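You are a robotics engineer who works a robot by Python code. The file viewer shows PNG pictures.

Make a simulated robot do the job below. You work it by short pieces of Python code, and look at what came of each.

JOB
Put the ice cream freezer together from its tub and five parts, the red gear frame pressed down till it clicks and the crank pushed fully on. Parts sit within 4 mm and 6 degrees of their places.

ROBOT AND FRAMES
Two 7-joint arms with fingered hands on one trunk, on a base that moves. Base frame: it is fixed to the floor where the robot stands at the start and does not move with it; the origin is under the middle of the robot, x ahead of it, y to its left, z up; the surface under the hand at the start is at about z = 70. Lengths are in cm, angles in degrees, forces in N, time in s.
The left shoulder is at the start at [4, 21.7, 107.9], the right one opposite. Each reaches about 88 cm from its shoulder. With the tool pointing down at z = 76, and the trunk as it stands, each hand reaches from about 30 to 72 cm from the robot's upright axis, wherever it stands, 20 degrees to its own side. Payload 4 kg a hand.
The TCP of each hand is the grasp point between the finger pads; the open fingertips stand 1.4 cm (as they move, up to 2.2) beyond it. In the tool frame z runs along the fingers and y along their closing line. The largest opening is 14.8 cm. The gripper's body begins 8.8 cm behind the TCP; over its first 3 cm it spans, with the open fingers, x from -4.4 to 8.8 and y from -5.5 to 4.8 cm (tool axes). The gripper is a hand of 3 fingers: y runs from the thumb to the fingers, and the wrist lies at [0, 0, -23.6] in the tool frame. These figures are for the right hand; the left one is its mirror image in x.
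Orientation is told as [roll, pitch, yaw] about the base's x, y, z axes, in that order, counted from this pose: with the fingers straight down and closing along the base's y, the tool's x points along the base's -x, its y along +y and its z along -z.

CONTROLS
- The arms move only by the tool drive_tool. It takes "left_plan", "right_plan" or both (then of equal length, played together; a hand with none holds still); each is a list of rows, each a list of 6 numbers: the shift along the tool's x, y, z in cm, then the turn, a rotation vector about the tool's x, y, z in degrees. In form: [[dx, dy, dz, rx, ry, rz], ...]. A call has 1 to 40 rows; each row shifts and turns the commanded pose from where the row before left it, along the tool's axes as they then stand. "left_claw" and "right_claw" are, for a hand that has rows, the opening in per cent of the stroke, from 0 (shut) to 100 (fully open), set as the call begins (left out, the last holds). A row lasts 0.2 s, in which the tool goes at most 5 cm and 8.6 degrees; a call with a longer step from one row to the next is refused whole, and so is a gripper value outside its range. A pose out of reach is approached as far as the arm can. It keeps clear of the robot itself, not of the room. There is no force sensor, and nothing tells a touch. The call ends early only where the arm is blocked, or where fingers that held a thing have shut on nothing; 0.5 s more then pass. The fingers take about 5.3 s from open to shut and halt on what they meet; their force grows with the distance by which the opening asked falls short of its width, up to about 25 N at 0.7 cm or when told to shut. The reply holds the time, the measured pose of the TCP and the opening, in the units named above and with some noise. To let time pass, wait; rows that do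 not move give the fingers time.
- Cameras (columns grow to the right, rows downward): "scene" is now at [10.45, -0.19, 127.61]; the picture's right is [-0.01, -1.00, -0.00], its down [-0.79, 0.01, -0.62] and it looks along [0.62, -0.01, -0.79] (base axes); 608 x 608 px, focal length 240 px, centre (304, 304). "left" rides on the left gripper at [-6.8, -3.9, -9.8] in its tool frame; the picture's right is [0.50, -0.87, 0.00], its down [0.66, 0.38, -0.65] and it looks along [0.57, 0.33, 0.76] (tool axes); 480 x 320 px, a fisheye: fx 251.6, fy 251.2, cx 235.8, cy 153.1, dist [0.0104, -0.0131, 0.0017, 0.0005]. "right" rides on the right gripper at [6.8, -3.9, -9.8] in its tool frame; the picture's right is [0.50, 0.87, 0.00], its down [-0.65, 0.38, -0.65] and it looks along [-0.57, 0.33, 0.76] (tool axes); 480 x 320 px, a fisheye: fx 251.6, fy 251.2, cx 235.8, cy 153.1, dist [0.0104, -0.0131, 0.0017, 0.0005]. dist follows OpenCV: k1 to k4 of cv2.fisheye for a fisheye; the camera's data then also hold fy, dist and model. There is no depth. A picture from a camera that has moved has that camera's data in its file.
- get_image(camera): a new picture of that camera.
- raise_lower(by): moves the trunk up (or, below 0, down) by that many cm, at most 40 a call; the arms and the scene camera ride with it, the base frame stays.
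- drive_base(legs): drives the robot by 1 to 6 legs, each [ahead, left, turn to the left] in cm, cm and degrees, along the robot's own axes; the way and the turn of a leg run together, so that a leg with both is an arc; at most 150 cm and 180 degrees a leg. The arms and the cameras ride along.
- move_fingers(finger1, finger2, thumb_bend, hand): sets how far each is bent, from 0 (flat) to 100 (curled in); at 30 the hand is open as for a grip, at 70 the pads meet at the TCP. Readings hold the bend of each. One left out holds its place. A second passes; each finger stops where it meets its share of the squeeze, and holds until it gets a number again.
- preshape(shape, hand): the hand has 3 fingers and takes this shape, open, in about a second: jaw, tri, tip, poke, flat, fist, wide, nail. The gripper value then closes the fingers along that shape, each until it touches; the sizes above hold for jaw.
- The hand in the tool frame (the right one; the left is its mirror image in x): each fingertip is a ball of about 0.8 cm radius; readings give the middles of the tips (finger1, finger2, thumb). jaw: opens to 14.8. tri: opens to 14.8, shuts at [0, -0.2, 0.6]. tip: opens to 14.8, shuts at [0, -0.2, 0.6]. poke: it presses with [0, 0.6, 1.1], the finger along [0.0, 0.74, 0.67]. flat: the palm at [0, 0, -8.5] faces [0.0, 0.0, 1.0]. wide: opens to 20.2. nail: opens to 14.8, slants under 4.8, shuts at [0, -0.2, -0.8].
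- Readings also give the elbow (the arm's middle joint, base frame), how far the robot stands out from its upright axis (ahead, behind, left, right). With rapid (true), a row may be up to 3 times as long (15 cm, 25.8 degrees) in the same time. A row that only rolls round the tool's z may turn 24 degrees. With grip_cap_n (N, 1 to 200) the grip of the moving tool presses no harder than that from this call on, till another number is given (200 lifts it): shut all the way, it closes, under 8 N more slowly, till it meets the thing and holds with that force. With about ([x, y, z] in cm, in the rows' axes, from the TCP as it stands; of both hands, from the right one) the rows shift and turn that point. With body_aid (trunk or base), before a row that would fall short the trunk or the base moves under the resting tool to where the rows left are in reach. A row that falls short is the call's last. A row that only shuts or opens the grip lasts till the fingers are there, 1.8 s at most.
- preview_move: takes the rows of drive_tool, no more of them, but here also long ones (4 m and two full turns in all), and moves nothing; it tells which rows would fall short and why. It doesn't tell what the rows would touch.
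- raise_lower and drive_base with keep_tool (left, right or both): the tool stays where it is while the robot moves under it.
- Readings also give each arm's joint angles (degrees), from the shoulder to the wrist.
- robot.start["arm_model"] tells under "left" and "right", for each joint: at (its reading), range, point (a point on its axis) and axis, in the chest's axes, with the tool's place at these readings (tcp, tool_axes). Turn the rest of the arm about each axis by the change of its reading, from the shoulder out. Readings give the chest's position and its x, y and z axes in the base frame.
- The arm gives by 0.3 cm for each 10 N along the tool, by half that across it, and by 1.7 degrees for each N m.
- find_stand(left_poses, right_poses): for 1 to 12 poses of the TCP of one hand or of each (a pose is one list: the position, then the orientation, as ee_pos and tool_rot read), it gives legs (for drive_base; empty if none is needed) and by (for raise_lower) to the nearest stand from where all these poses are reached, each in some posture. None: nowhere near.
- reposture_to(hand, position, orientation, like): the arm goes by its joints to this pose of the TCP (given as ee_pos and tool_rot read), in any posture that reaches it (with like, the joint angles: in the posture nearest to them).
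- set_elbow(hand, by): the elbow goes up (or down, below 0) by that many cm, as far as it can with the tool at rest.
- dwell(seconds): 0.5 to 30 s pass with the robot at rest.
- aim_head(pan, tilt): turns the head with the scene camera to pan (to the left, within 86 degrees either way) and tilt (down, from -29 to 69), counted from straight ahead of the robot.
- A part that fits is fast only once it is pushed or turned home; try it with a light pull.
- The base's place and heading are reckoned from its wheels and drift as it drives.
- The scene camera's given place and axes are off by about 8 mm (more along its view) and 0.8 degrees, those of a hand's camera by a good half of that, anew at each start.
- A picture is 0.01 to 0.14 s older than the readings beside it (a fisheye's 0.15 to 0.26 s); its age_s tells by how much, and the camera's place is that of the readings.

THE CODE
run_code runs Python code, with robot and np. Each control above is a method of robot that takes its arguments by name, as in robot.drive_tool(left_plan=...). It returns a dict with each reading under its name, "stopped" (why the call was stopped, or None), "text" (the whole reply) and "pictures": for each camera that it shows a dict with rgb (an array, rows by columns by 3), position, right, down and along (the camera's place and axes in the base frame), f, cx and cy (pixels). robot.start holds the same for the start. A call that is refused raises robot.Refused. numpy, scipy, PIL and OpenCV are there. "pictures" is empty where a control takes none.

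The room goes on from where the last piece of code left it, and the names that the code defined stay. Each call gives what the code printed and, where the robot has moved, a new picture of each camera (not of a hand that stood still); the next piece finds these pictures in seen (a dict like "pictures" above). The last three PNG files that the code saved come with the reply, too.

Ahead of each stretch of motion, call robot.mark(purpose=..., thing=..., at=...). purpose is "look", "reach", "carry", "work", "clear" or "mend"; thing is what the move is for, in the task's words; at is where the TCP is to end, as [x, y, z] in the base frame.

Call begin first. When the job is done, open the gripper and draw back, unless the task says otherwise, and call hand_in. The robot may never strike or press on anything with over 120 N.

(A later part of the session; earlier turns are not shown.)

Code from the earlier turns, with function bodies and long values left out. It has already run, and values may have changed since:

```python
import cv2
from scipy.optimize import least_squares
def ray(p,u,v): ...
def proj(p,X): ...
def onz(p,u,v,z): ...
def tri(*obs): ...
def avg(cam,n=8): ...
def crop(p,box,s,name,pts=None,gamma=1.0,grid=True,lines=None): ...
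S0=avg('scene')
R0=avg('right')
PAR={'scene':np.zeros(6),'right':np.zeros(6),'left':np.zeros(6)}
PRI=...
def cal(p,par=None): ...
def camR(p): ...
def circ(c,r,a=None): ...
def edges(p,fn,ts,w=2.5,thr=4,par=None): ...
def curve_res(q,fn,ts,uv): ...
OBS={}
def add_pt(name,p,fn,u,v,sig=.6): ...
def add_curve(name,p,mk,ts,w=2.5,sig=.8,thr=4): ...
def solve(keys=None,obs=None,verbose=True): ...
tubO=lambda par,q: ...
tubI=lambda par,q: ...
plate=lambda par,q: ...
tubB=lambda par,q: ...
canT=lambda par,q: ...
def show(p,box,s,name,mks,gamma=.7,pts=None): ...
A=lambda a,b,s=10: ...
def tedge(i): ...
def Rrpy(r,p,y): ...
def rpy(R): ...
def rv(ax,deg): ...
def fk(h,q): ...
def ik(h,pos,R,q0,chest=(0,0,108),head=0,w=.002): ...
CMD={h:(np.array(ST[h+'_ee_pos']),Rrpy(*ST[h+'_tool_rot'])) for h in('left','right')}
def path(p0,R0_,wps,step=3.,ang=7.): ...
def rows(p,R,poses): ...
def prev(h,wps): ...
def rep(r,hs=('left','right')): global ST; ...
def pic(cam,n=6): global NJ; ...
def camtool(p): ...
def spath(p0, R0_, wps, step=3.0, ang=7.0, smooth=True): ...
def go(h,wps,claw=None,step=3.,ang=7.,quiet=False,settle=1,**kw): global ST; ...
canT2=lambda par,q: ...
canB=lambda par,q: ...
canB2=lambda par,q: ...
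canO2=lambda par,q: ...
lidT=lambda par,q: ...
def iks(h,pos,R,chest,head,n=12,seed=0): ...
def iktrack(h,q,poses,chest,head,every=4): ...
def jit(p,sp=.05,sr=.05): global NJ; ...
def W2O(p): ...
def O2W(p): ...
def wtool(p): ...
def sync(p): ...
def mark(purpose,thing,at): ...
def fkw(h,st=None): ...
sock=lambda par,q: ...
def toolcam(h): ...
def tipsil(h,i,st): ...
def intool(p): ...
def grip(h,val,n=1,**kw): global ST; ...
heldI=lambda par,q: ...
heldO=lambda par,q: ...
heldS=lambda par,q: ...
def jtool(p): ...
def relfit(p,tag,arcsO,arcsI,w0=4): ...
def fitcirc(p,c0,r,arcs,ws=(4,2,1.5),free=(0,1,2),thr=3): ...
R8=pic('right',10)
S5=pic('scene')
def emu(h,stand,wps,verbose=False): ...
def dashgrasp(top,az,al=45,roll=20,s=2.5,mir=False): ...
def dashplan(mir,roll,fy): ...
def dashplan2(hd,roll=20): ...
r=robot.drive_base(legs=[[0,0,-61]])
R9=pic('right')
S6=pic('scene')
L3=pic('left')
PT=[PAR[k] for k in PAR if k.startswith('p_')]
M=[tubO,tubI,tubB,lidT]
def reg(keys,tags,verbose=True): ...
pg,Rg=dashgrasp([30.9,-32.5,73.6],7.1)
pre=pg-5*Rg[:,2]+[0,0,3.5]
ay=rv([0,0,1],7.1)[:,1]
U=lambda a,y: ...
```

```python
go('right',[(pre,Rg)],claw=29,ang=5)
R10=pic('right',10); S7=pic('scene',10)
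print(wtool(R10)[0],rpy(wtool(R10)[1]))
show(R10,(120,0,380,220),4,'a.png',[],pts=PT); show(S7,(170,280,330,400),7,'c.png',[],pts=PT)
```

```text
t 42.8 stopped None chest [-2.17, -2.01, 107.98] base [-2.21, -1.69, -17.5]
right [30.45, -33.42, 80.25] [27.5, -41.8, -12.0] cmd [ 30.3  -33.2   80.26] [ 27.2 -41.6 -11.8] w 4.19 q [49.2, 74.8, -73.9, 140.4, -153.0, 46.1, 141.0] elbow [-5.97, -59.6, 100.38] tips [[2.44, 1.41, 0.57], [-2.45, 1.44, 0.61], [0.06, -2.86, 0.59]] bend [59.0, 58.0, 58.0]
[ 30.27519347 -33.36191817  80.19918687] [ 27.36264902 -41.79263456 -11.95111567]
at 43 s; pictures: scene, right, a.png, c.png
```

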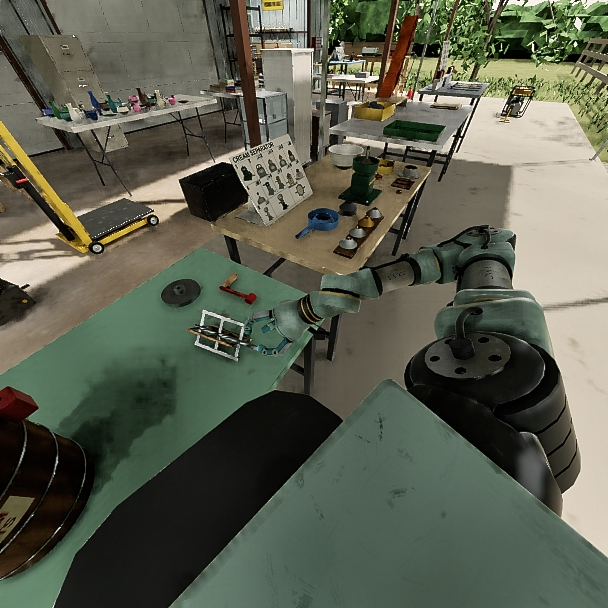

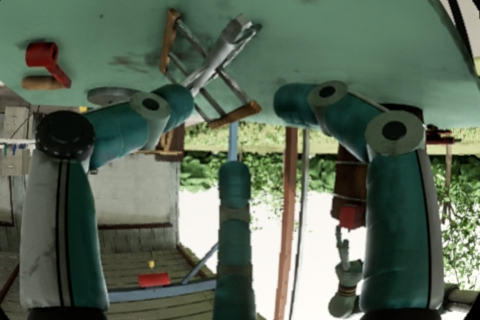

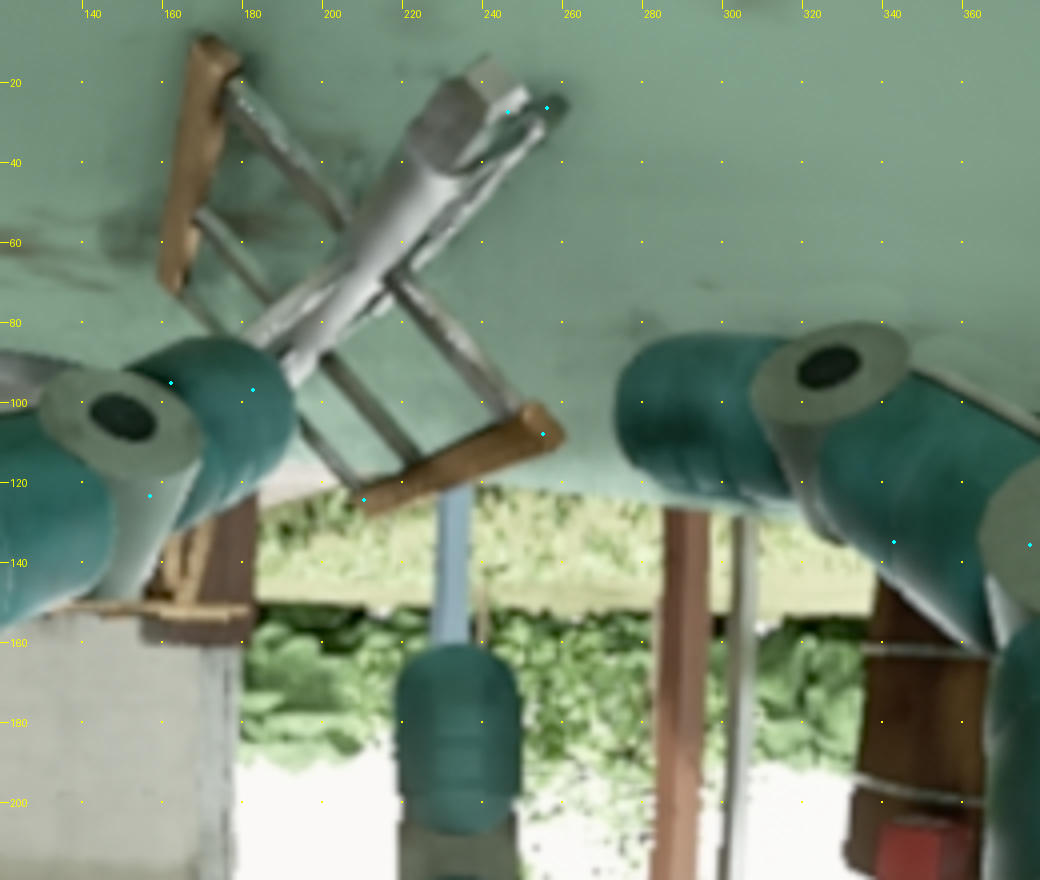

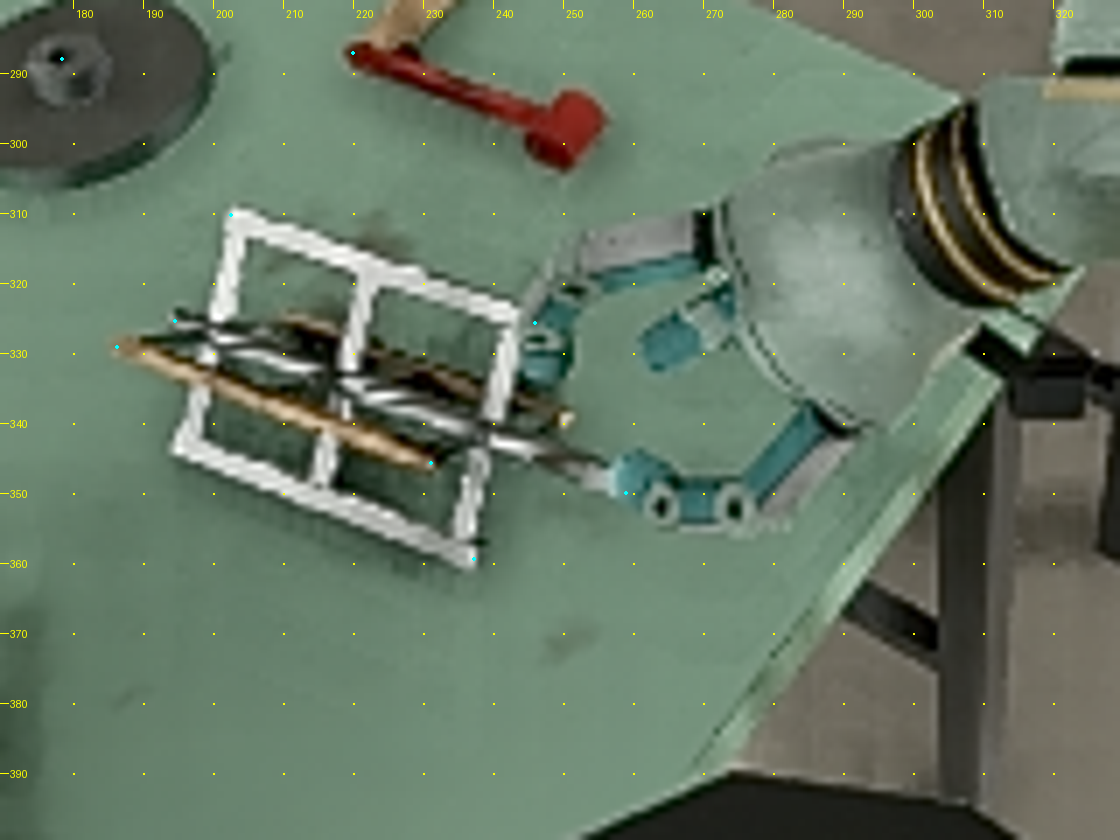

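```python
q=toolcam('right')
for u,v in[(56.5,66),(31,126),(150,103.5),(66,131)]:
    o,d=ray(q,u,v); print((o+d*(.9-o[0])/d[0]).round(2))
jit(R10,.12,.12); jit(S7)
# dasher frame: origin at top face, z toward the bottom pin; x metal blades, y wood blades
Rd0=rv([0,0,1],7.1)@np.array([[0,-.707,.707],[0,.707,.707],[1,0,0]]).T; print(np.linalg.det(Rd0))
Rd0[:,1]*=-1; u_,_,vt=np.linalg.svd(Rd0); Rd0=u_@vt; print(np.linalg.det(Rd0))
PAR['dash']=np.array([30.9,-32.5,73.6,0,0,0.]); PAR['dgeo']=np.array([21.4,5.6,19.6,4.8,4.8,.47])
def dpts(par):
    L,a,b,rm,rw,s=par['dgeo']
    return dict(top=[0,0,0],bot=[0,0,L],A=[rm,0,b],B=[rm,0,a],C=[-rm,0,a],D=[-rm,0,b],W=[0,-rw,b],W2=[0,-rw,a],V=[0,rw,b],V2=[0,rw,a],s1=[s,s,0],s2=[s,-s,0],s3=[-s,-s,0],s4=[-s,s,0])
def dW(par,k): return par['dash'][:3]+cv2.Rodrigues(np.radians(par['dash'][3:]))[0]@Rd0@dpts(par)[k]
DO=[(S0,'S0',dict(top=(445.7,378.8),bot=(407.5,307.5),A=(426.5,302.3),B=(454.3,349),C=(417,365),D=(394.7,320),W=(402,305.3),W2=(427,352),V2=(441.5,361.3))),
(R0,'R0',dict(bot=(188,80.5),A=(171.7,75.3),B=(193,7),W=(205,85.3),W2=(231,19.5),V2=(197.5,2.5))),
(S7,'S7',dict(bot=(194.5,324.7),A=(202,310),C=(237,359.3),D=(194.7,343.3),W=(186.7,328.7),W2=(231,345.3),V2=(250.3,339.2))),
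(S6,'S6',dict(top=(259.7,349))),
(R9,'R9',dict(bot=(330,81.5),A=(312,96),W=(353.5,71),V2=(253,8))),
(R10,'R10',dict(V2=(173,13.3),W2=(254,106.3),C=(256.5,26.5),V=(162,70),W=(211,125),s1=(233.5,21),s2=(243.5,31.5),s3=(251.5,23),s4=(241.5,13.3)))]
for p,t,o in DO:
    for k,(u,v) in o.items(): add_pt('d%s_%s'%(k,t),p,lambda par,k=k:dW(par,k),u,v,.8)
solve(['dash','dgeo',R10['jit']],[n for n in OBS if n[0]=='d' and '_' in n])
print(PAR[R10['jit']].round(2)); print({k:dW(PAR,k).round(2) for k in dpts(PAR)})
show(R10,(120,0,380,220),4,'a.png',[],pts=[dW(PAR,k) for k in dpts(PAR)])
crop(R10,(10,25,150,125),7,'b.png',gamma=.6)
```

```text
[ 0.9  -7.78 -1.54]
[ 0.9  -6.67 -4.54]
[ 0.9  -3.92 -1.36]
[ 0.9  -5.7  -4.16]
-0.9996979999999998
0.9999999999999991
dash [ 31.01 -32.85  73.77  -0.54   0.09   1.36] +- [0.1  0.06 0.11 0.43 0.32 0.2 ]
dgeo [21.01  5.68 19.44  4.81  4.75  0.41] +- [0.17 0.1  0.14 0.06 0.05 0.02]
{'dtop_S0': 1.07, 'dB_S0': 0.73, 'dW_S0': 0.73, 'dbot_R0': 0.65, 'dV2_R0': 0.86, 'dA_S7': 0.72, 'dbot_R9': 0.73, 'dA_R9': 1.05, 'dW_R9': 1.7, 'dW2_R10': 0.93, 'ds1_R10': 1.95, 'ds2_R10': 1.55, 'ds3_R10': 0.93}
[ 0.04 -0.02  0.01  0.    0.   -0.  ]
{'top': array([ 31.01, -32.85,  73.77]), 'bot': array([ 51.79, -29.76,  73.71]), 'A': array([ 50.75, -33.33,  77.15]), 'B': array([ 37.13, -35.35,  77.19]), 'C': array([ 36.12, -28.69,  70.32]), 'D': array([ 49.74, -26.66,  70.28]), 'W': array([ 49.75, -26.64,  77.04]), 'W2': array([ 36.14, -28.67,  77.08]), 'V': array([ 50.73, -33.34,  70.39]), 'V2': array([ 37.11, -35.37,  70.43]), 's1': array([ 31.1 , -33.42,  73.78]), 's2': array([ 31.01, -32.85,  74.35]), 's3': array([ 30.93, -32.28,  73.77]), 's4': array([ 31.01, -32.86,  73.2 ])}
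at 43 s; pictures: a.png, b.png
```

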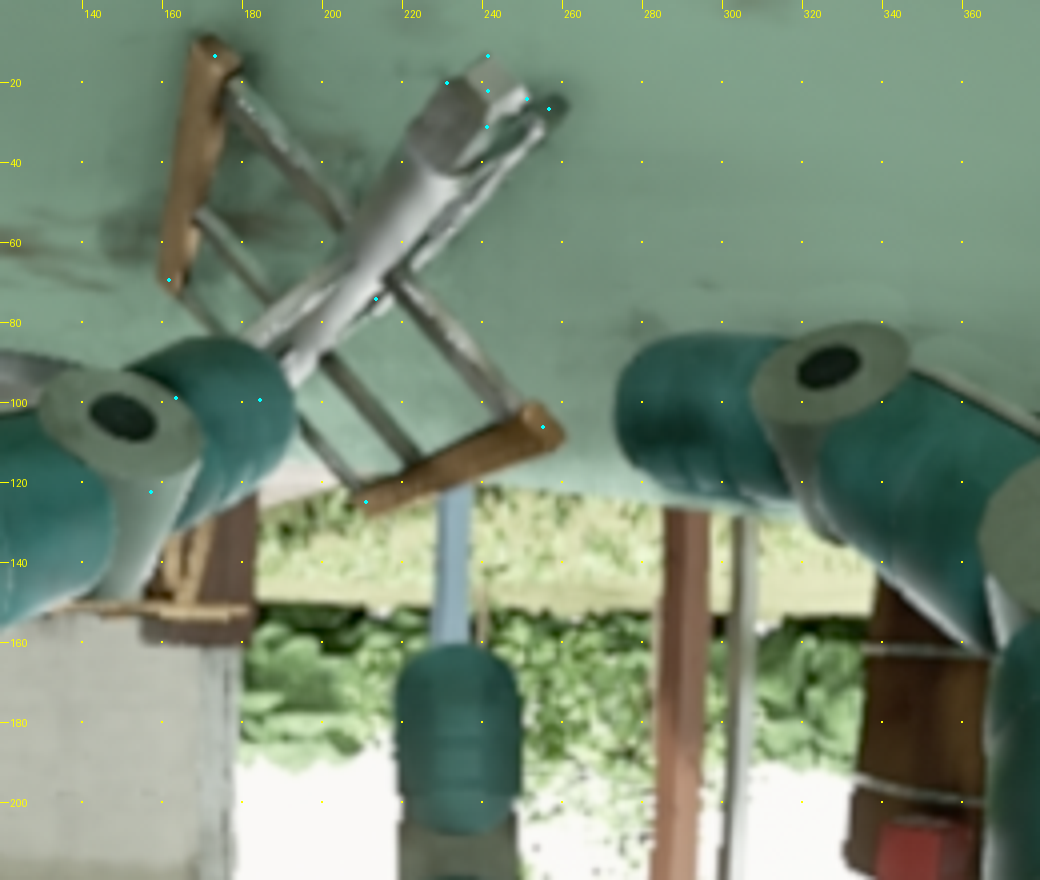

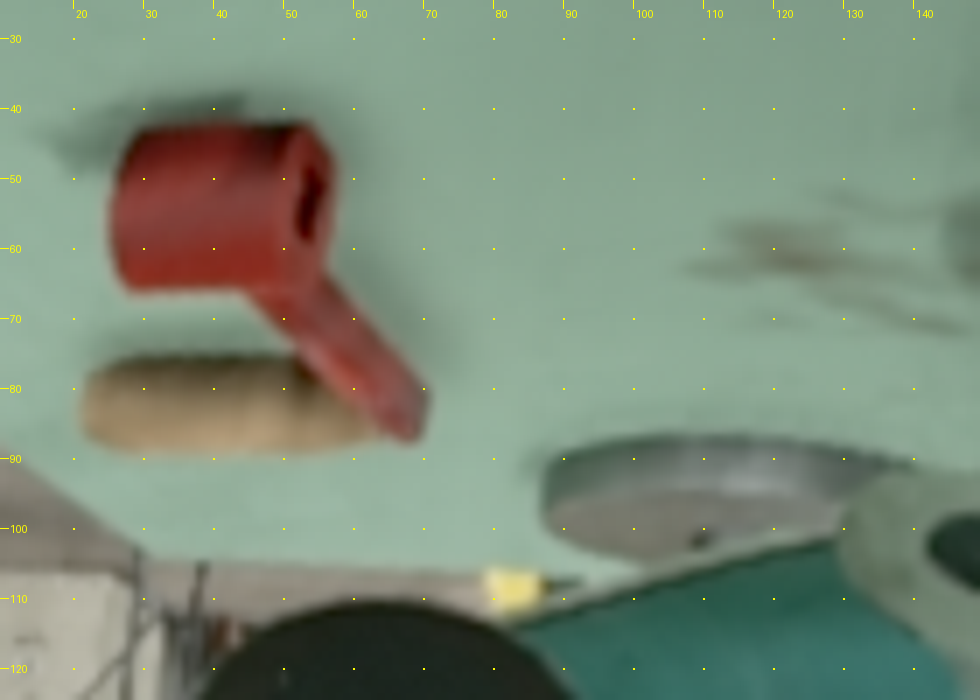

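```python
top=dW(PAR,'top'); dd=dW(PAR,'bot')-top; dd/=np.linalg.norm(dd); gp=top+3.0*dd
t,R=jtool(R10); err=t-CMD['right'][0]; print(err)
Rg=rv([0,0,1],1.3)@Rg
pg=gp-Rg@[0,-.2,.6]-err; w1=gp-Rg@[0,-.7,.6+3.2]-err; w2=gp-Rg@[0,-.7,.6+1.6]-err
ps=path(*CMD['right'],[(w1,Rg),(w2,Rg),(pg,Rg)],step=1.2)
r=robot.drive_tool(right_plan=rows(*CMD['right'],ps)); CMD['right']=ps[-1]; rep(r,('right',))
grip('right',0,2,grip_cap_n=8)
R11=pic('right',10)
show(R11,(0,0,480,320),2,'a.png',[],pts=[dW(PAR,k) for k in dpts(PAR)])
```

```text
[ 0.01202735 -0.1878906  -0.05055041]
t 44.9 stopped None chest [-2.16, -2.01, 107.98] base [-2.21, -1.69, -17.5]
right [33.58, -32.3, 74.51] [27.4, -41.6, -10.8] cmd [ 33.54 -32.24  74.28] [ 27.2 -41.6 -10.5] w 4.19 q [44.0, 66.2, -74.6, 130.4, -156.8, 42.7, 139.4] elbow [-3.0, -58.2, 95.74] tips [[2.44, 1.41, 0.57], [-2.45, 1.44, 0.61], [0.06, -2.86, 0.59]] bend [59.0, 58.0, 58.0]
t 46.9 stopped None chest [-2.15, -2.01, 107.98] base [-2.21, -1.69, -17.5]
right [33.6, -32.32, 74.49] [27.5, -41.7, -10.7] cmd [ 33.54 -32.24  74.28] [ 27.2 -41.6 -10.5] w 1.12 q [44.0, 66.2, -74.6, 130.3, -157.0, 42.7, 139.4] elbow [-3.0, -58.2, 95.74] tips [[0.8, 0.59, 0.54], [-0.67, 0.62, 0.6], [0.02, -1.58, 0.59]] bend [69.0, 70.0, 66.0]
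at 47 s; pictures: scene, right, a.png
```

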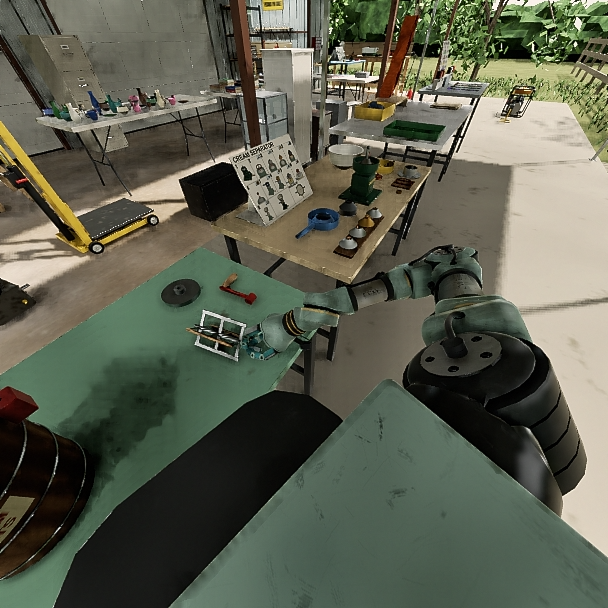

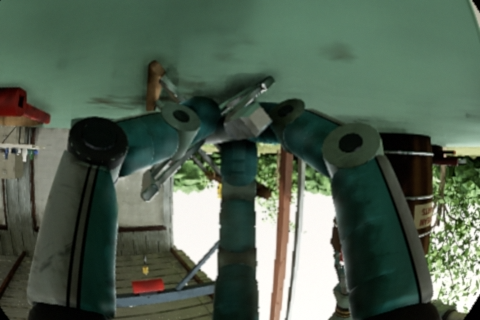

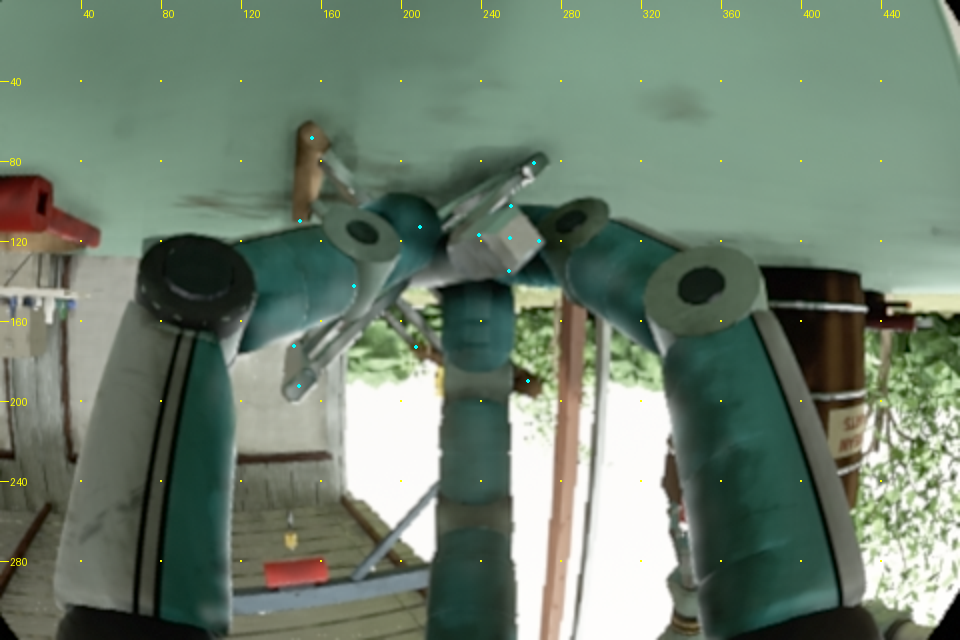

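```python
mark('carry','dasher',[49.3,13.5,91.5])
piv=(dW(PAR,'D')+dW(PAR,'V'))/2+.3*dd-[0,0,.4]; ay=np.cross([0,0,1],dd); ay/=np.linalg.norm(ay)
g0=CMD['right'][0]+Rg@[0,-.35,.6]
def arc(th,inh,up=0):
    R=rv(ay,th)@Rg@rv([0,1,0],-inh); return piv+rv(ay,th)@(g0-piv)+[0,0,up]-R@[0,-.35,.6],R
go('right',[arc(a,a) for a in(9,18,27,36,45)],step=1.5)
R12=pic('right',10); S8=pic('scene',10)
pp=[piv+rv(ay,45)@(dW(PAR,k)-piv) for k in dpts(PAR)]
show(R12,(0,0,480,320),2,'a.png',[],pts=pp); show(S8,(160,250,320,380),7,'c.png',[],pts=pp)
```

```text
t 49.7 stopped None chest [-2.13, -2.0, 107.99] base [-2.21, -1.69, -17.5]
right [41.12, -31.0, 84.97] [18.8, -41.6, -18.8] cmd [ 41.12 -30.97  84.97] [ 18.8 -41.7 -18.8] w 1.13 q [66.2, 51.6, -73.9, 133.7, -163.7, 84.3, 142.5] elbow [9.01, -56.42, 98.48] tips [[0.81, 0.38, 0.4], [-0.96, 0.25, 0.52], [0.02, -1.58, 0.59]] bend [70.0, 70.0, 66.0]
at 50 s; pictures: scene, right, a.png, c.png
```

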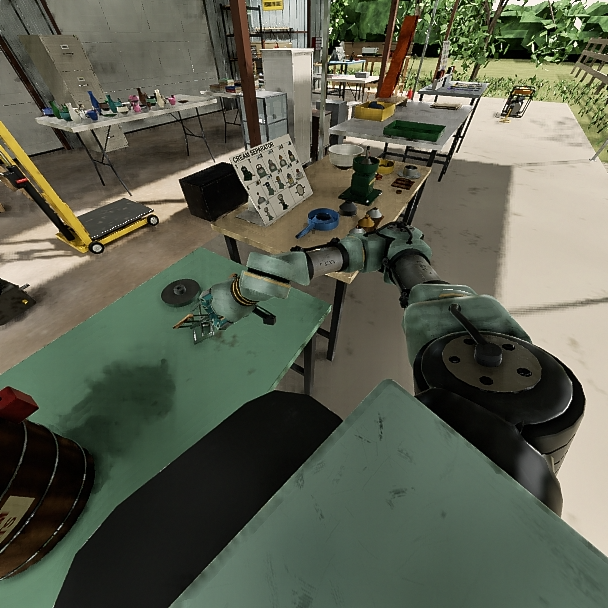

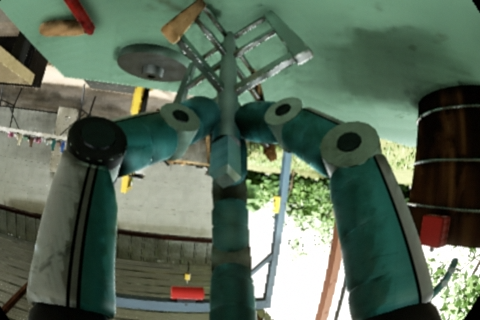

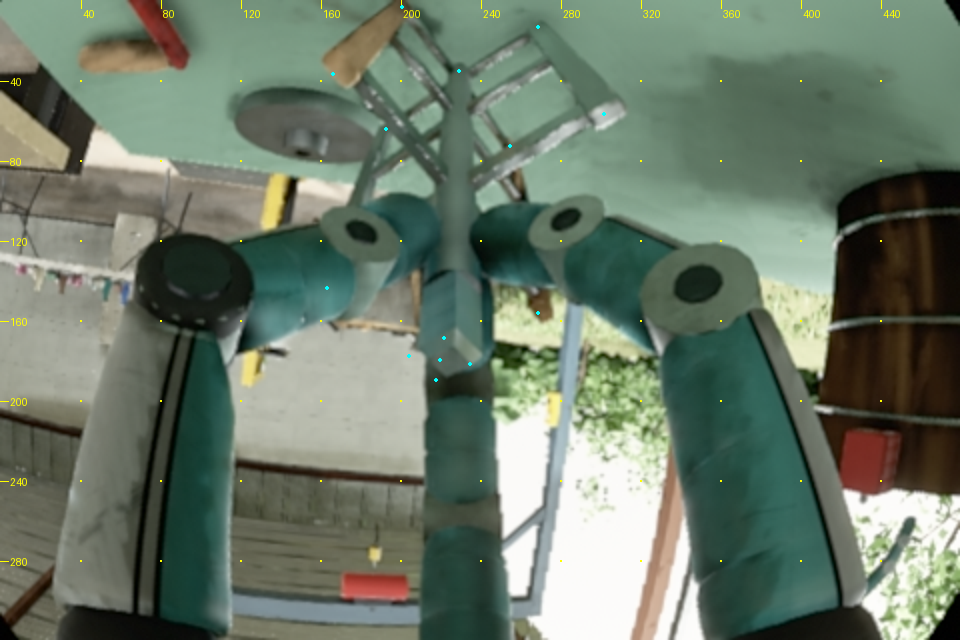

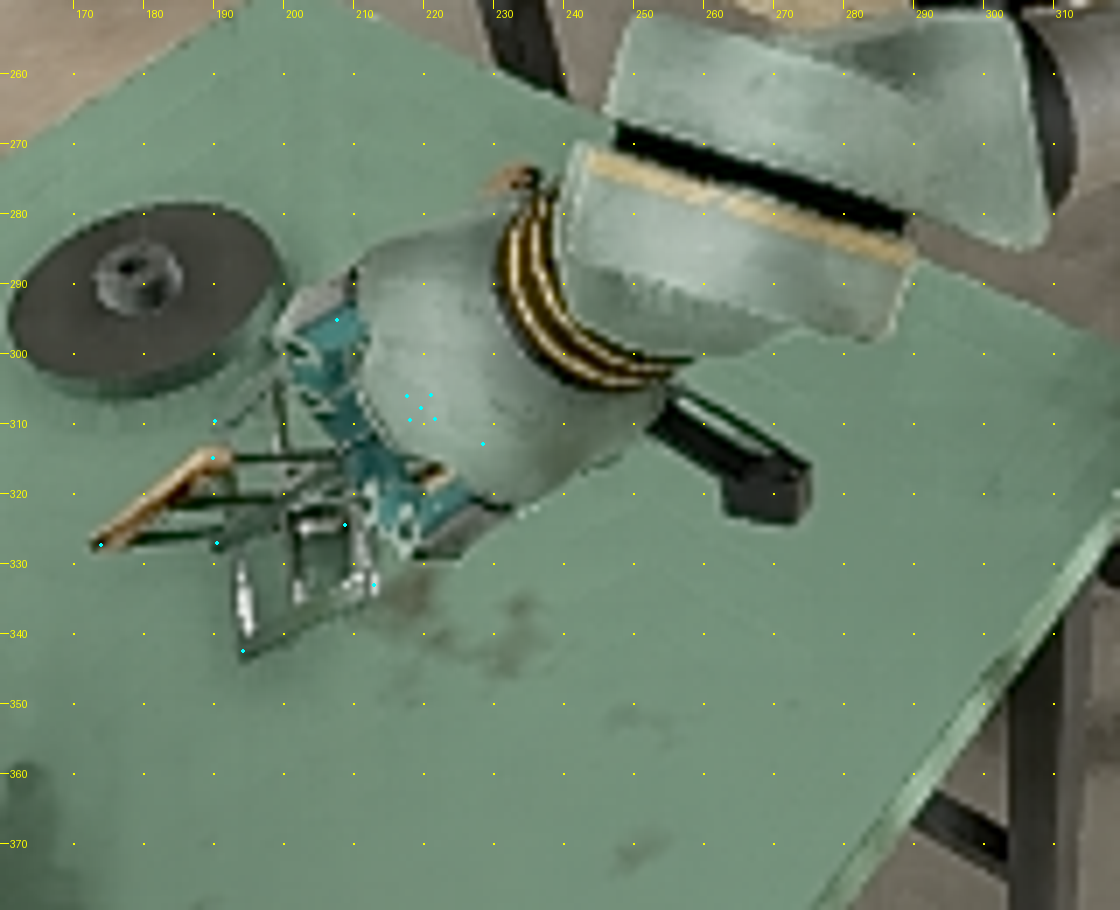

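```python
wps=[(*arc(54,45),1.8),(*arc(63,45,.3),2),(*arc(72,45,1.5),2),(*arc(81,45,4),2.5),([49,-31,98],Rrpy(0,0,-16)),([38.5,-37.5,116],Rrpy(0,0,-37))]
prev('right',[w[:2] for w in wps])
```

```text
every row is in reach
right fingertips at the last pose, as now bent (base frame): [[38.1, -36.8, 115.6], [39.3, -38.0, 115.6], [37.5, -38.9, 115.5]]
at 50 s; pictures: scene
```

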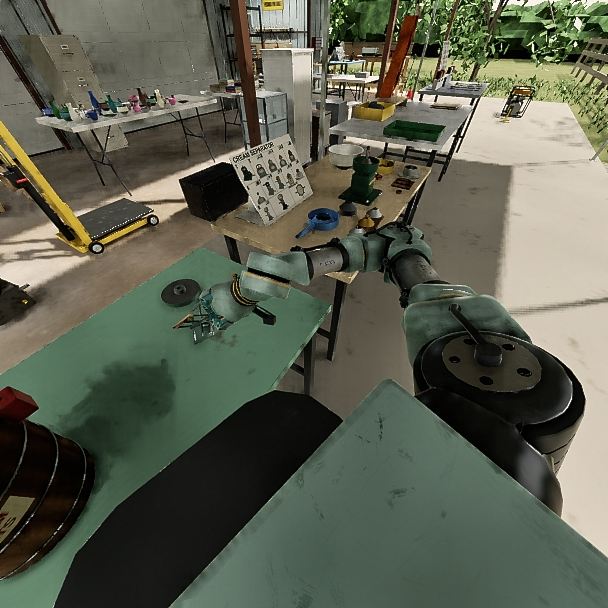

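```python
go('right',wps,claw=0,grip_cap_n=14,ang=6)
R13=pic('right',10); S9=pic('scene',10)
crop(R13,(120,0,360,220),4,'a.png',gamma=.7); crop(S9,(100,80,320,300),4,'c.png',gamma=.7)
```

```text
t 54.4 stopped None chest [-2.1, -2.0, 107.99] base [-2.21, -1.69, -17.5]
right [38.52, -37.71, 116.03] [-0.1, -0.2, -37.1] cmd [ 38.5 -37.5 116. ] [  0.   0. -37.] w 1.13 q [128.6, 31.2, -96.9, 73.3, -119.9, 145.6, 96.9] elbow [14.54, -47.26, 128.15] tips [[1.04, 0.24, 0.51], [-0.76, 0.31, 0.51], [0.01, -1.46, 0.47]] bend [69.0, 70.0, 65.0]
at 54 s; pictures: scene, right, a.png, c.png
```

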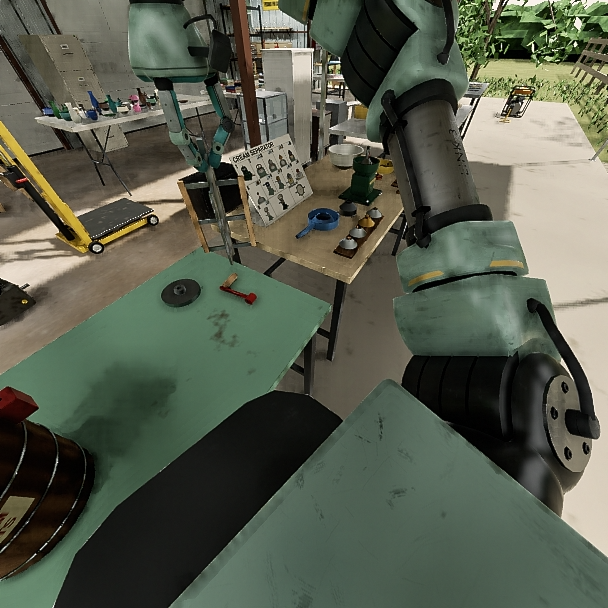

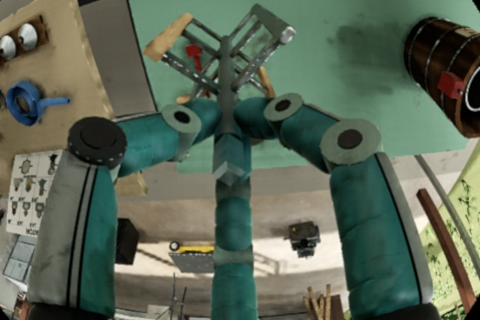

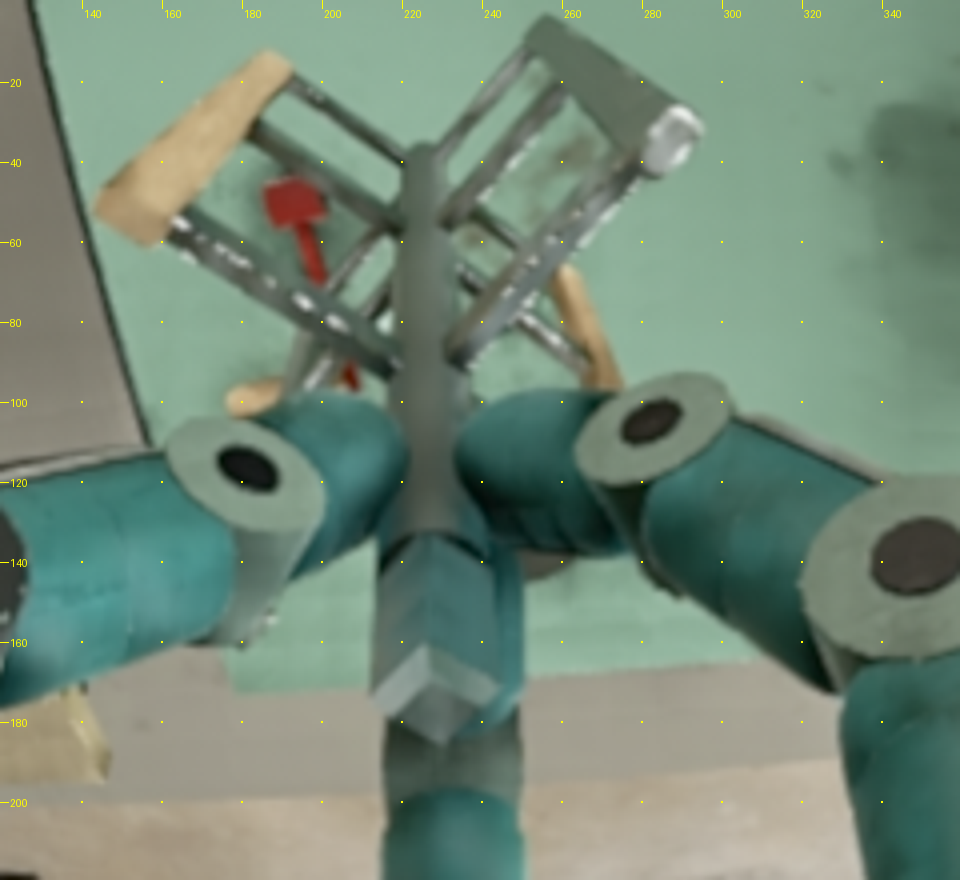

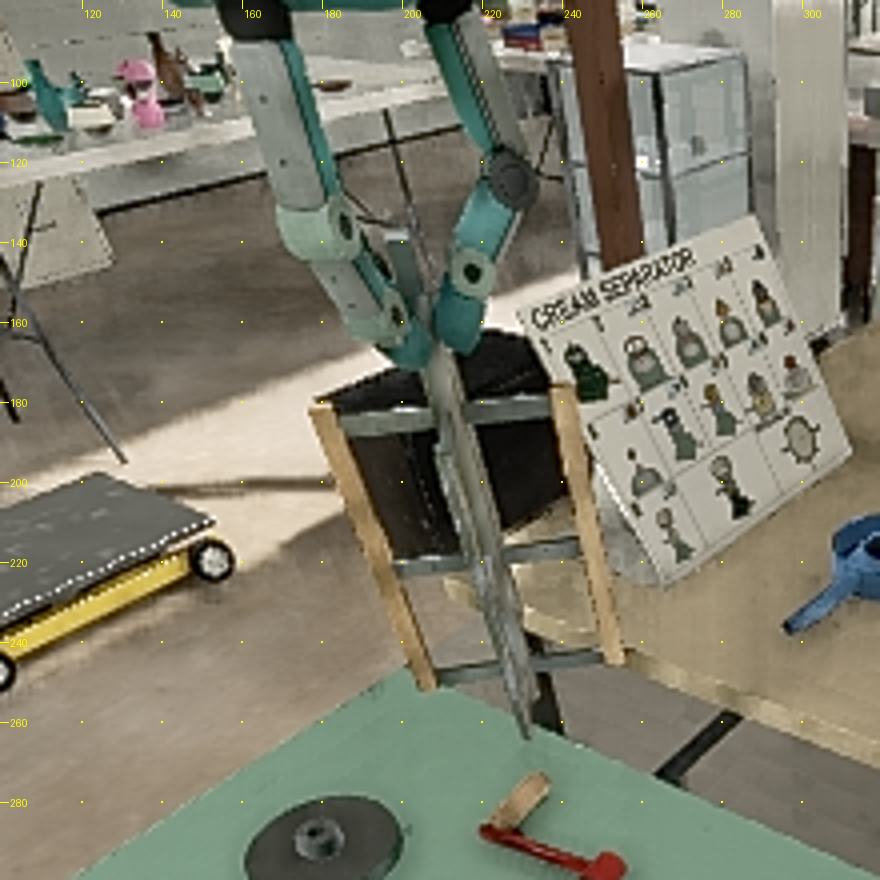

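```python
jit(R13,.12,.12); jit(S9)
def fitdash(obs,t0,R0_):
    P_=dpts(PAR)
    def f(x):
        Rm=cv2.Rodrigues(np.radians(x[3:]))[0]@R0_
        return np.concatenate([proj(q,x[:3]+Rm@P_[k])[0]-uv for q,o in obs for k,uv in o.items()])
    s=least_squares(f,np.r_[t0,0,0,0],loss='soft_l1'); print('res',s.fun.round(1))
    return s.x[:3],cv2.Rodrigues(np.radians(s.x[3:]))[0]@R0_
t,R=jtool(R13)
Ri=rv([0,0,1],-62)@np.diag([1.,-1,-1])
oR=dict(V2=(154,53.5),V=(187,16.5),C=(286.5,35),D=(256,8),W=(261,68.5),top=(229,177.5))
oS=dict(top=(199,138),bot=(231,263.5),W2=(179.5,181),W=(206,251),V2=(240,175.5),V=(253,245))
for ob in([(cal(R13),oR)],[(cal(R13),oR),(cal(S9),oS)]):
    td,Rd=fitdash(ob,t+[0,0,2.5],Ri); print('top',td.round(2),'bot',(td+Rd[:,2]*21.2).round(2),'axis',Rd[:,2].round(3),'az',np.degrees(np.arctan2(Rd[1,0],Rd[0,0])),'tool',(R.T@(td-t)).round(2),(R.T@Rd[:,2]).round(3))
```

```text
res [-2.2  0.9  0.9  0.   1.4  0.3 -0.2 -0.8 -0.4  0.3  0.  -0.8]
top [ 37.9  -37.69 118.77] bot [ 38.54 -38.58  97.6 ] axis [ 0.03  -0.042 -0.999] az -45.495051059154356 tool [ 0.26 -0.36 -2.61] [-0.047 -0.015  0.999]
res [-0.6  0.9  1.9  0.2  0.7  0.7  0.2 -0.5 -0.   0.1 -0.1 -3.4 -0.4 -0.8  1.  -9.8 -0.   0.5  0.5  0.2  0.2 -0.1  0.4 -0.7]
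top [ 37.97 -37.71 118.56] bot [ 38.61 -38.52  97.39] axis [ 0.03  -0.039 -0.999] az -45.4220592390224 tool [ 0.19 -0.33 -2.41] [-0.045 -0.012  0.999]
at 54 s; pictures: none, as the robot has not moved
```

```python
r=robot.drive_base(legs=[[0,0,59]]); rep(r)
EP=3; PAR['ep3']=np.zeros(3); PRI['ep3']=(np.zeros(3),np.array([.5,.5,1.]))
R14=pic('right',10); S10=pic('scene')
jit(R14,.15,.12); jit(S10)
PAR['can3']=np.array([49.37,13.55,90.2]); canT3=lambda par,q:(lambda t:circ(par['can3'],par['can'][3],t)); canO3=lambda par,q:(lambda t:circ(par['can3'],par['canO'][0],t))
M=[tubO,tubI,tubB,lidT,canT3]
show(R14,(0,0,480,320),2,'a.png',M,pts=PT[:2]); show(S10,(80,130,480,440),2,'c.png',M,pts=PT)
```

```text
t 57.5 stopped None chest [-2.21, -1.82, 107.92] base [-2.53, -1.96, 42.5]
left [9.25, 63.74, 102.13] [-0.1, -0.2, 162.4] cmd [ 60.18  21.26 102.13] [ -0.2  -0.2 102.4] w 14.77 q [120.6, 50.8, -108.7, 74.6, -117.4, 125.0, 8.3] elbow [-15.59, 51.64, 119.94] tips [[-7.08, 4.09, 0.62], [7.09, 4.2, 0.59], [0.04, -8.13, 0.59]] bend [30.0, 30.0, 30.0]
right [49.11, 15.35, 116.08] [0.0, -0.3, 22.8] cmd [ 38.5 -37.5 116. ] [  0.   0. -37.] w 1.09 q [128.6, 31.3, -96.8, 73.5, -119.9, 145.6, 97.0] elbow [45.27, -10.0, 128.19] tips [[0.81, 0.36, 0.55], [-0.91, 0.34, 0.44], [0.01, -1.46, 0.47]] bend [70.0, 70.0, 65.0]
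at 58 s; pictures: scene, right, left, a.png, c.png
```

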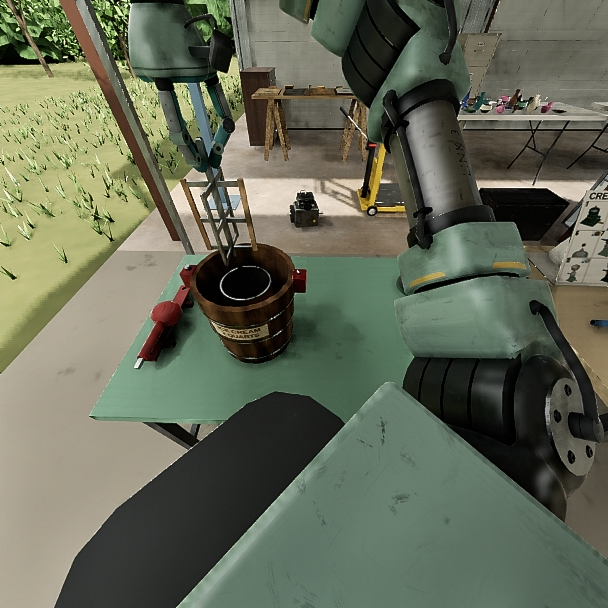

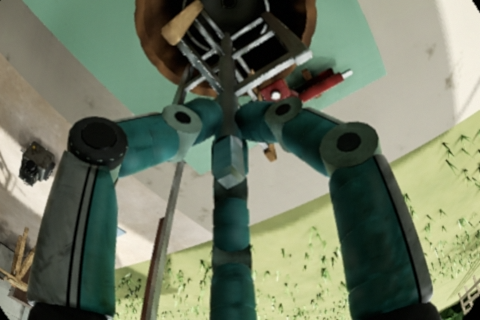

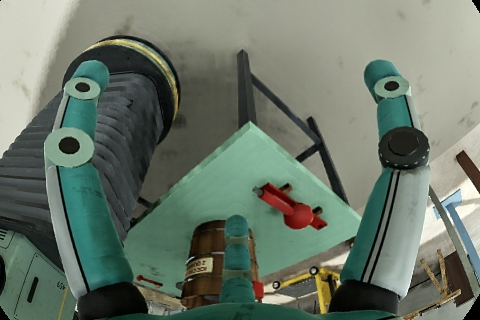

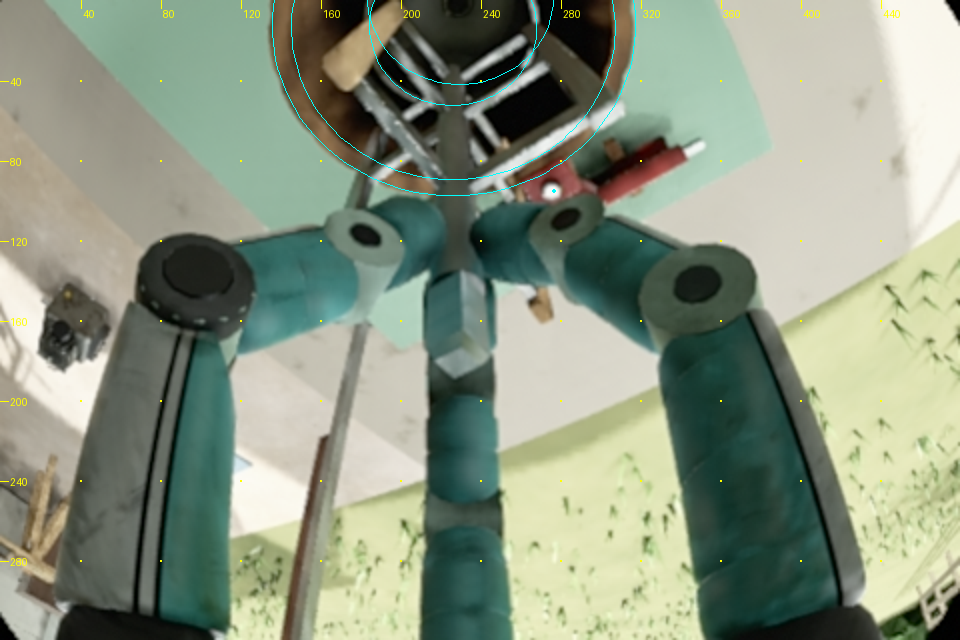

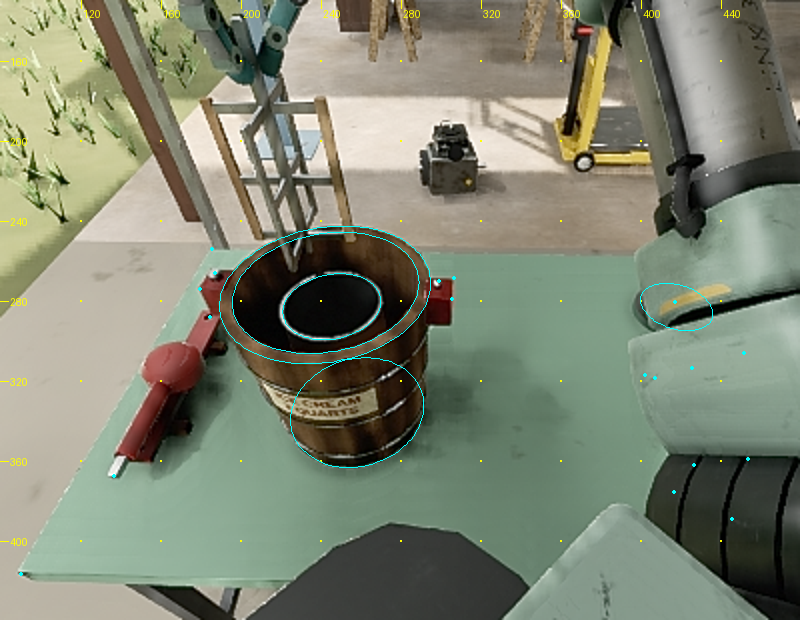

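```python
for it,w in enumerate((2.5,1.5)):
    add_curve('tubO_R14',R14,tubO,np.r_[A(-40,15,5),A(125,160,5)],w); add_pt('pinL_R14',R14,lambda par:par['p_pinL'],275.5,94.7)
    add_curve('tl_R14',R14,tedge(2),A(27,36,3),w+1);add_curve('tn_R14',R14,tedge(0),A(22,46,5),w+1);add_curve('tf_R14',R14,tedge(1),A(-14,20,6),w+1)
    add_curve('tubO_S10',S10,tubO,np.r_[A(-70,-30),A(40,70)],w); add_curve('tubI_S10',S10,tubI,A(70,240),w); add_curve('tubB_S10',S10,tubB,A(150,240),w)
    add_curve('tn_S10',S10,tedge(0),A(24,46,4),w+1);add_curve('tf_S10',S10,tedge(1),np.r_[A(-30,0,5)],w+1);add_curve('tl_S10',S10,tedge(2),A(28,84,7),w+1)
    reg(['ep3',R14['jit'],S10['jit']],('R14','S10'),it==1)
sync(R14); print(PAR[R14['jit']].round(2))
crop(R14,(140,0,330,200),5,'a.png',gamma=.6); crop(S10,(170,125,280,305),6,'c.png',gamma=.7)
```

```text
ep3 [-0.09  0.06 -0.12] +- [0.1  0.14 0.15]
{}
sync [ 49.16  15.32 116.1 ] [-0.14 -0.11 22.7 ]
[-0.09  0.15 -0.13  0.01 -0.03 -0.01]
at 58 s; pictures: a.png, c.png
```

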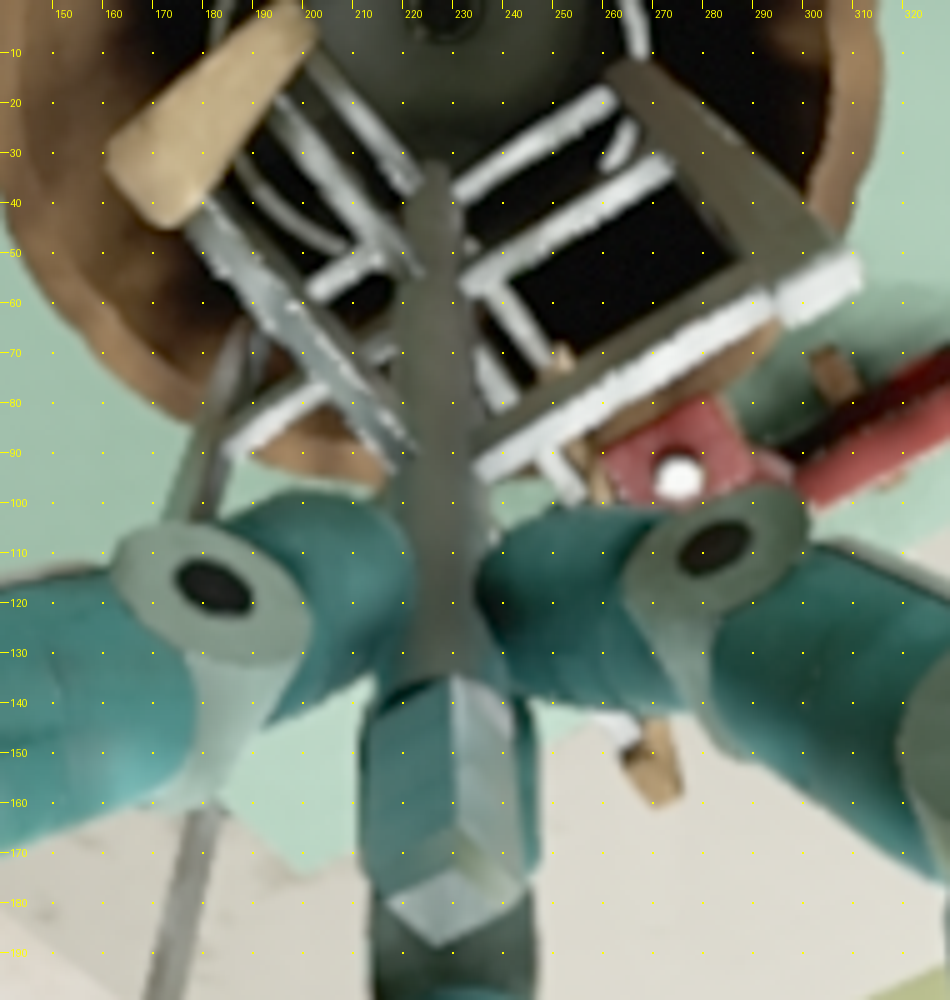

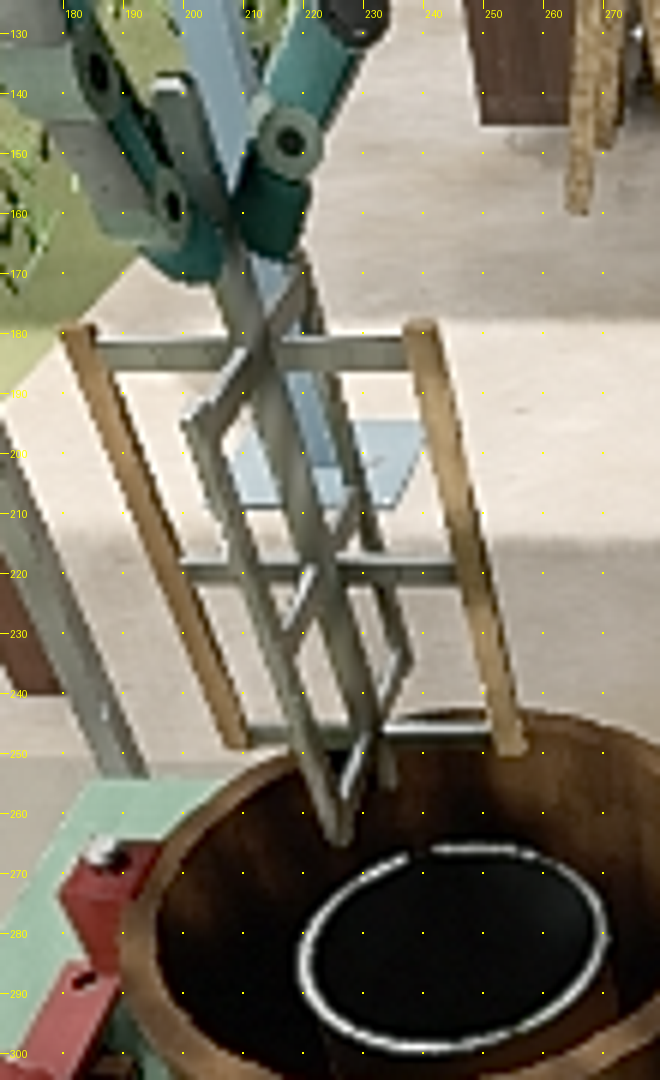

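```python
oS=dict(top=(197.7,138.5),bot=(234,255.5),W2=(182.5,179),W=(209,249),V2=(239.5,178.5),V=(254.7,250),C=(202,194.5),D=(226.3,265),B=(219.5,166.5),A=(237,235))
oR=dict(top=(230.5,179.5),V2=(170.5,36),C=(303,57.5),D=(265,13.5),W=(251.5,70),W2=(270,155.5),V=(197.5,2))
t,R=jtool(R14); qs,qr=cal(S10),cal(R14)
def f(x):
    P_=dpts({'dgeo':np.r_[x[6:],.41]}); Rm=cv2.Rodrigues(np.radians(x[3:6]))[0]@np.diag([1.,-1,-1])
    return np.concatenate([proj(q,x[:3]+Rm@P_[k])[0]-uv for q,o in[(qs,oS),(qr,oR)] for k,uv in o.items()])
s=least_squares(f,np.r_[t+[0,0,2.5],0,0,0,PAR['dgeo'][:5]],loss='soft_l1'); print(s.x.round(2),s.fun.round(1))
PAR['dgeo'][:5]=s.x[6:]
td=s.x[:3]; Rd=cv2.Rodrigues(np.radians(s.x[3:6]))[0]@np.diag([1.,-1,-1])
def dinfo(td,Rd,t,R): print('top',td.round(2),'bot',(td+Rd[:,2]*PAR['dgeo'][0]).round(2),'axis',Rd[:,2].round(3),'az',np.degrees(np.arctan2(Rd[1,0],Rd[0,0])).round(1),'tool',(R.T@(td-t)).round(2),(R.T@Rd[:,2]).round(3))
dinfo(td,Rd,t,R); dinfo(*fitdash([(qr,oR)],td,Rd),t,R)
d=PAR['p_pinL']-PAR['p_pinR']; TUBAZ=np.degrees(np.arctan2(d[1],d[0]))-90; print(TUBAZ)
def retarget(h,t_now,R_now,t_goal,R_goal):
    D=R_goal@R_now.T; return D@(CMD[h][0]-t_now)+t_goal,D@CMD[h][1]
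Rgoal=rv([0,0,1],TUBAZ)@np.diag([1.,-1,-1])
w=retarget('right',td,Rd,np.array([49.33,13.53,111.3]),Rgoal); print(w[0],rpy(w[1]))
```

```text
[ 49.11  15.28 118.45  -1.56  -1.74  -2.61  21.12   5.67  19.54   4.74   4.73] [-0.7 -0.6  0.  -0.  -1.   0.4  0.6  0.2 -0.7  0.3  0.1 -0.5 -1.6 -1.8 -0.1 -0.5 -1.4  0.9  0.4  1.  -0.7 -0.3 -0.2 -0.2  0.4 -0.1 -0.3 -0.4 -0.6  1.5  0.2
 -0.6  0.3  0.3]
top [ 49.11  15.28 118.45] bot [49.74 14.7  97.35] axis [ 0.03  -0.028 -0.999] az -2.6 tool [ 0.03 -0.2  -2.47] [-0.014 -0.035  0.999]
res [-0.4  0.   0.   0.2  0.5  0.1 -0.3 -0.7 -0.5  1.2  0.3 -0.7  0.3  0.1]
top [ 49.13  15.32 118.43] bot [49.71 14.68 97.33] axis [ 0.028 -0.031 -0.999] az -2.5 tool [ 0.   -0.17 -2.45] [-0.011 -0.036  0.999]
-3.391309141184877
[ 49.30788733  13.63147391 108.95259096] [ 1.98780421  0.84987038 21.93070893]
at 58 s; pictures: none, as the robot has not moved
```

```python
go('right',[w],step=2)
R15=pic('right',10); S11=pic('scene',10); jit(R15,.15,.12); jit(S11)
t,R=jtool(R15); t14,R14_=jtool(R14); td2=t+R@R14_.T@(td-t14); Rd2=R@R14_.T@Rd
dp=lambda td,Rd:[td+Rd@v for v in dpts(PAR).values()]
show(R15,(110,0,350,200),4,'a.png',M,gamma=.6,pts=dp(td2,Rd2)+[[49.33,13.53,73.6]]); show(S11,(180,165,290,315),7,'c.png',M,pts=dp(td2,Rd2))
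```

```text
t 59.2 stopped None chest [-2.22, -1.82, 107.93] base [-2.53, -1.95, 42.4]
right [49.33, 13.72, 108.84] [1.9, 0.7, 22.3] cmd [ 49.31  13.63 108.95] [ 2.   0.8 21.9] w 1.09 q [118.0, 39.8, -88.4, 88.1, -119.6, 138.2, 110.2] elbow [49.03, -13.31, 121.97] tips [[0.89, 0.45, 0.52], [-0.91, 0.34, 0.44], [0.01, -1.46, 0.47]] bend [70.0, 70.0, 65.0]
at 59 s; pictures: scene, right, a.png, c.png
```

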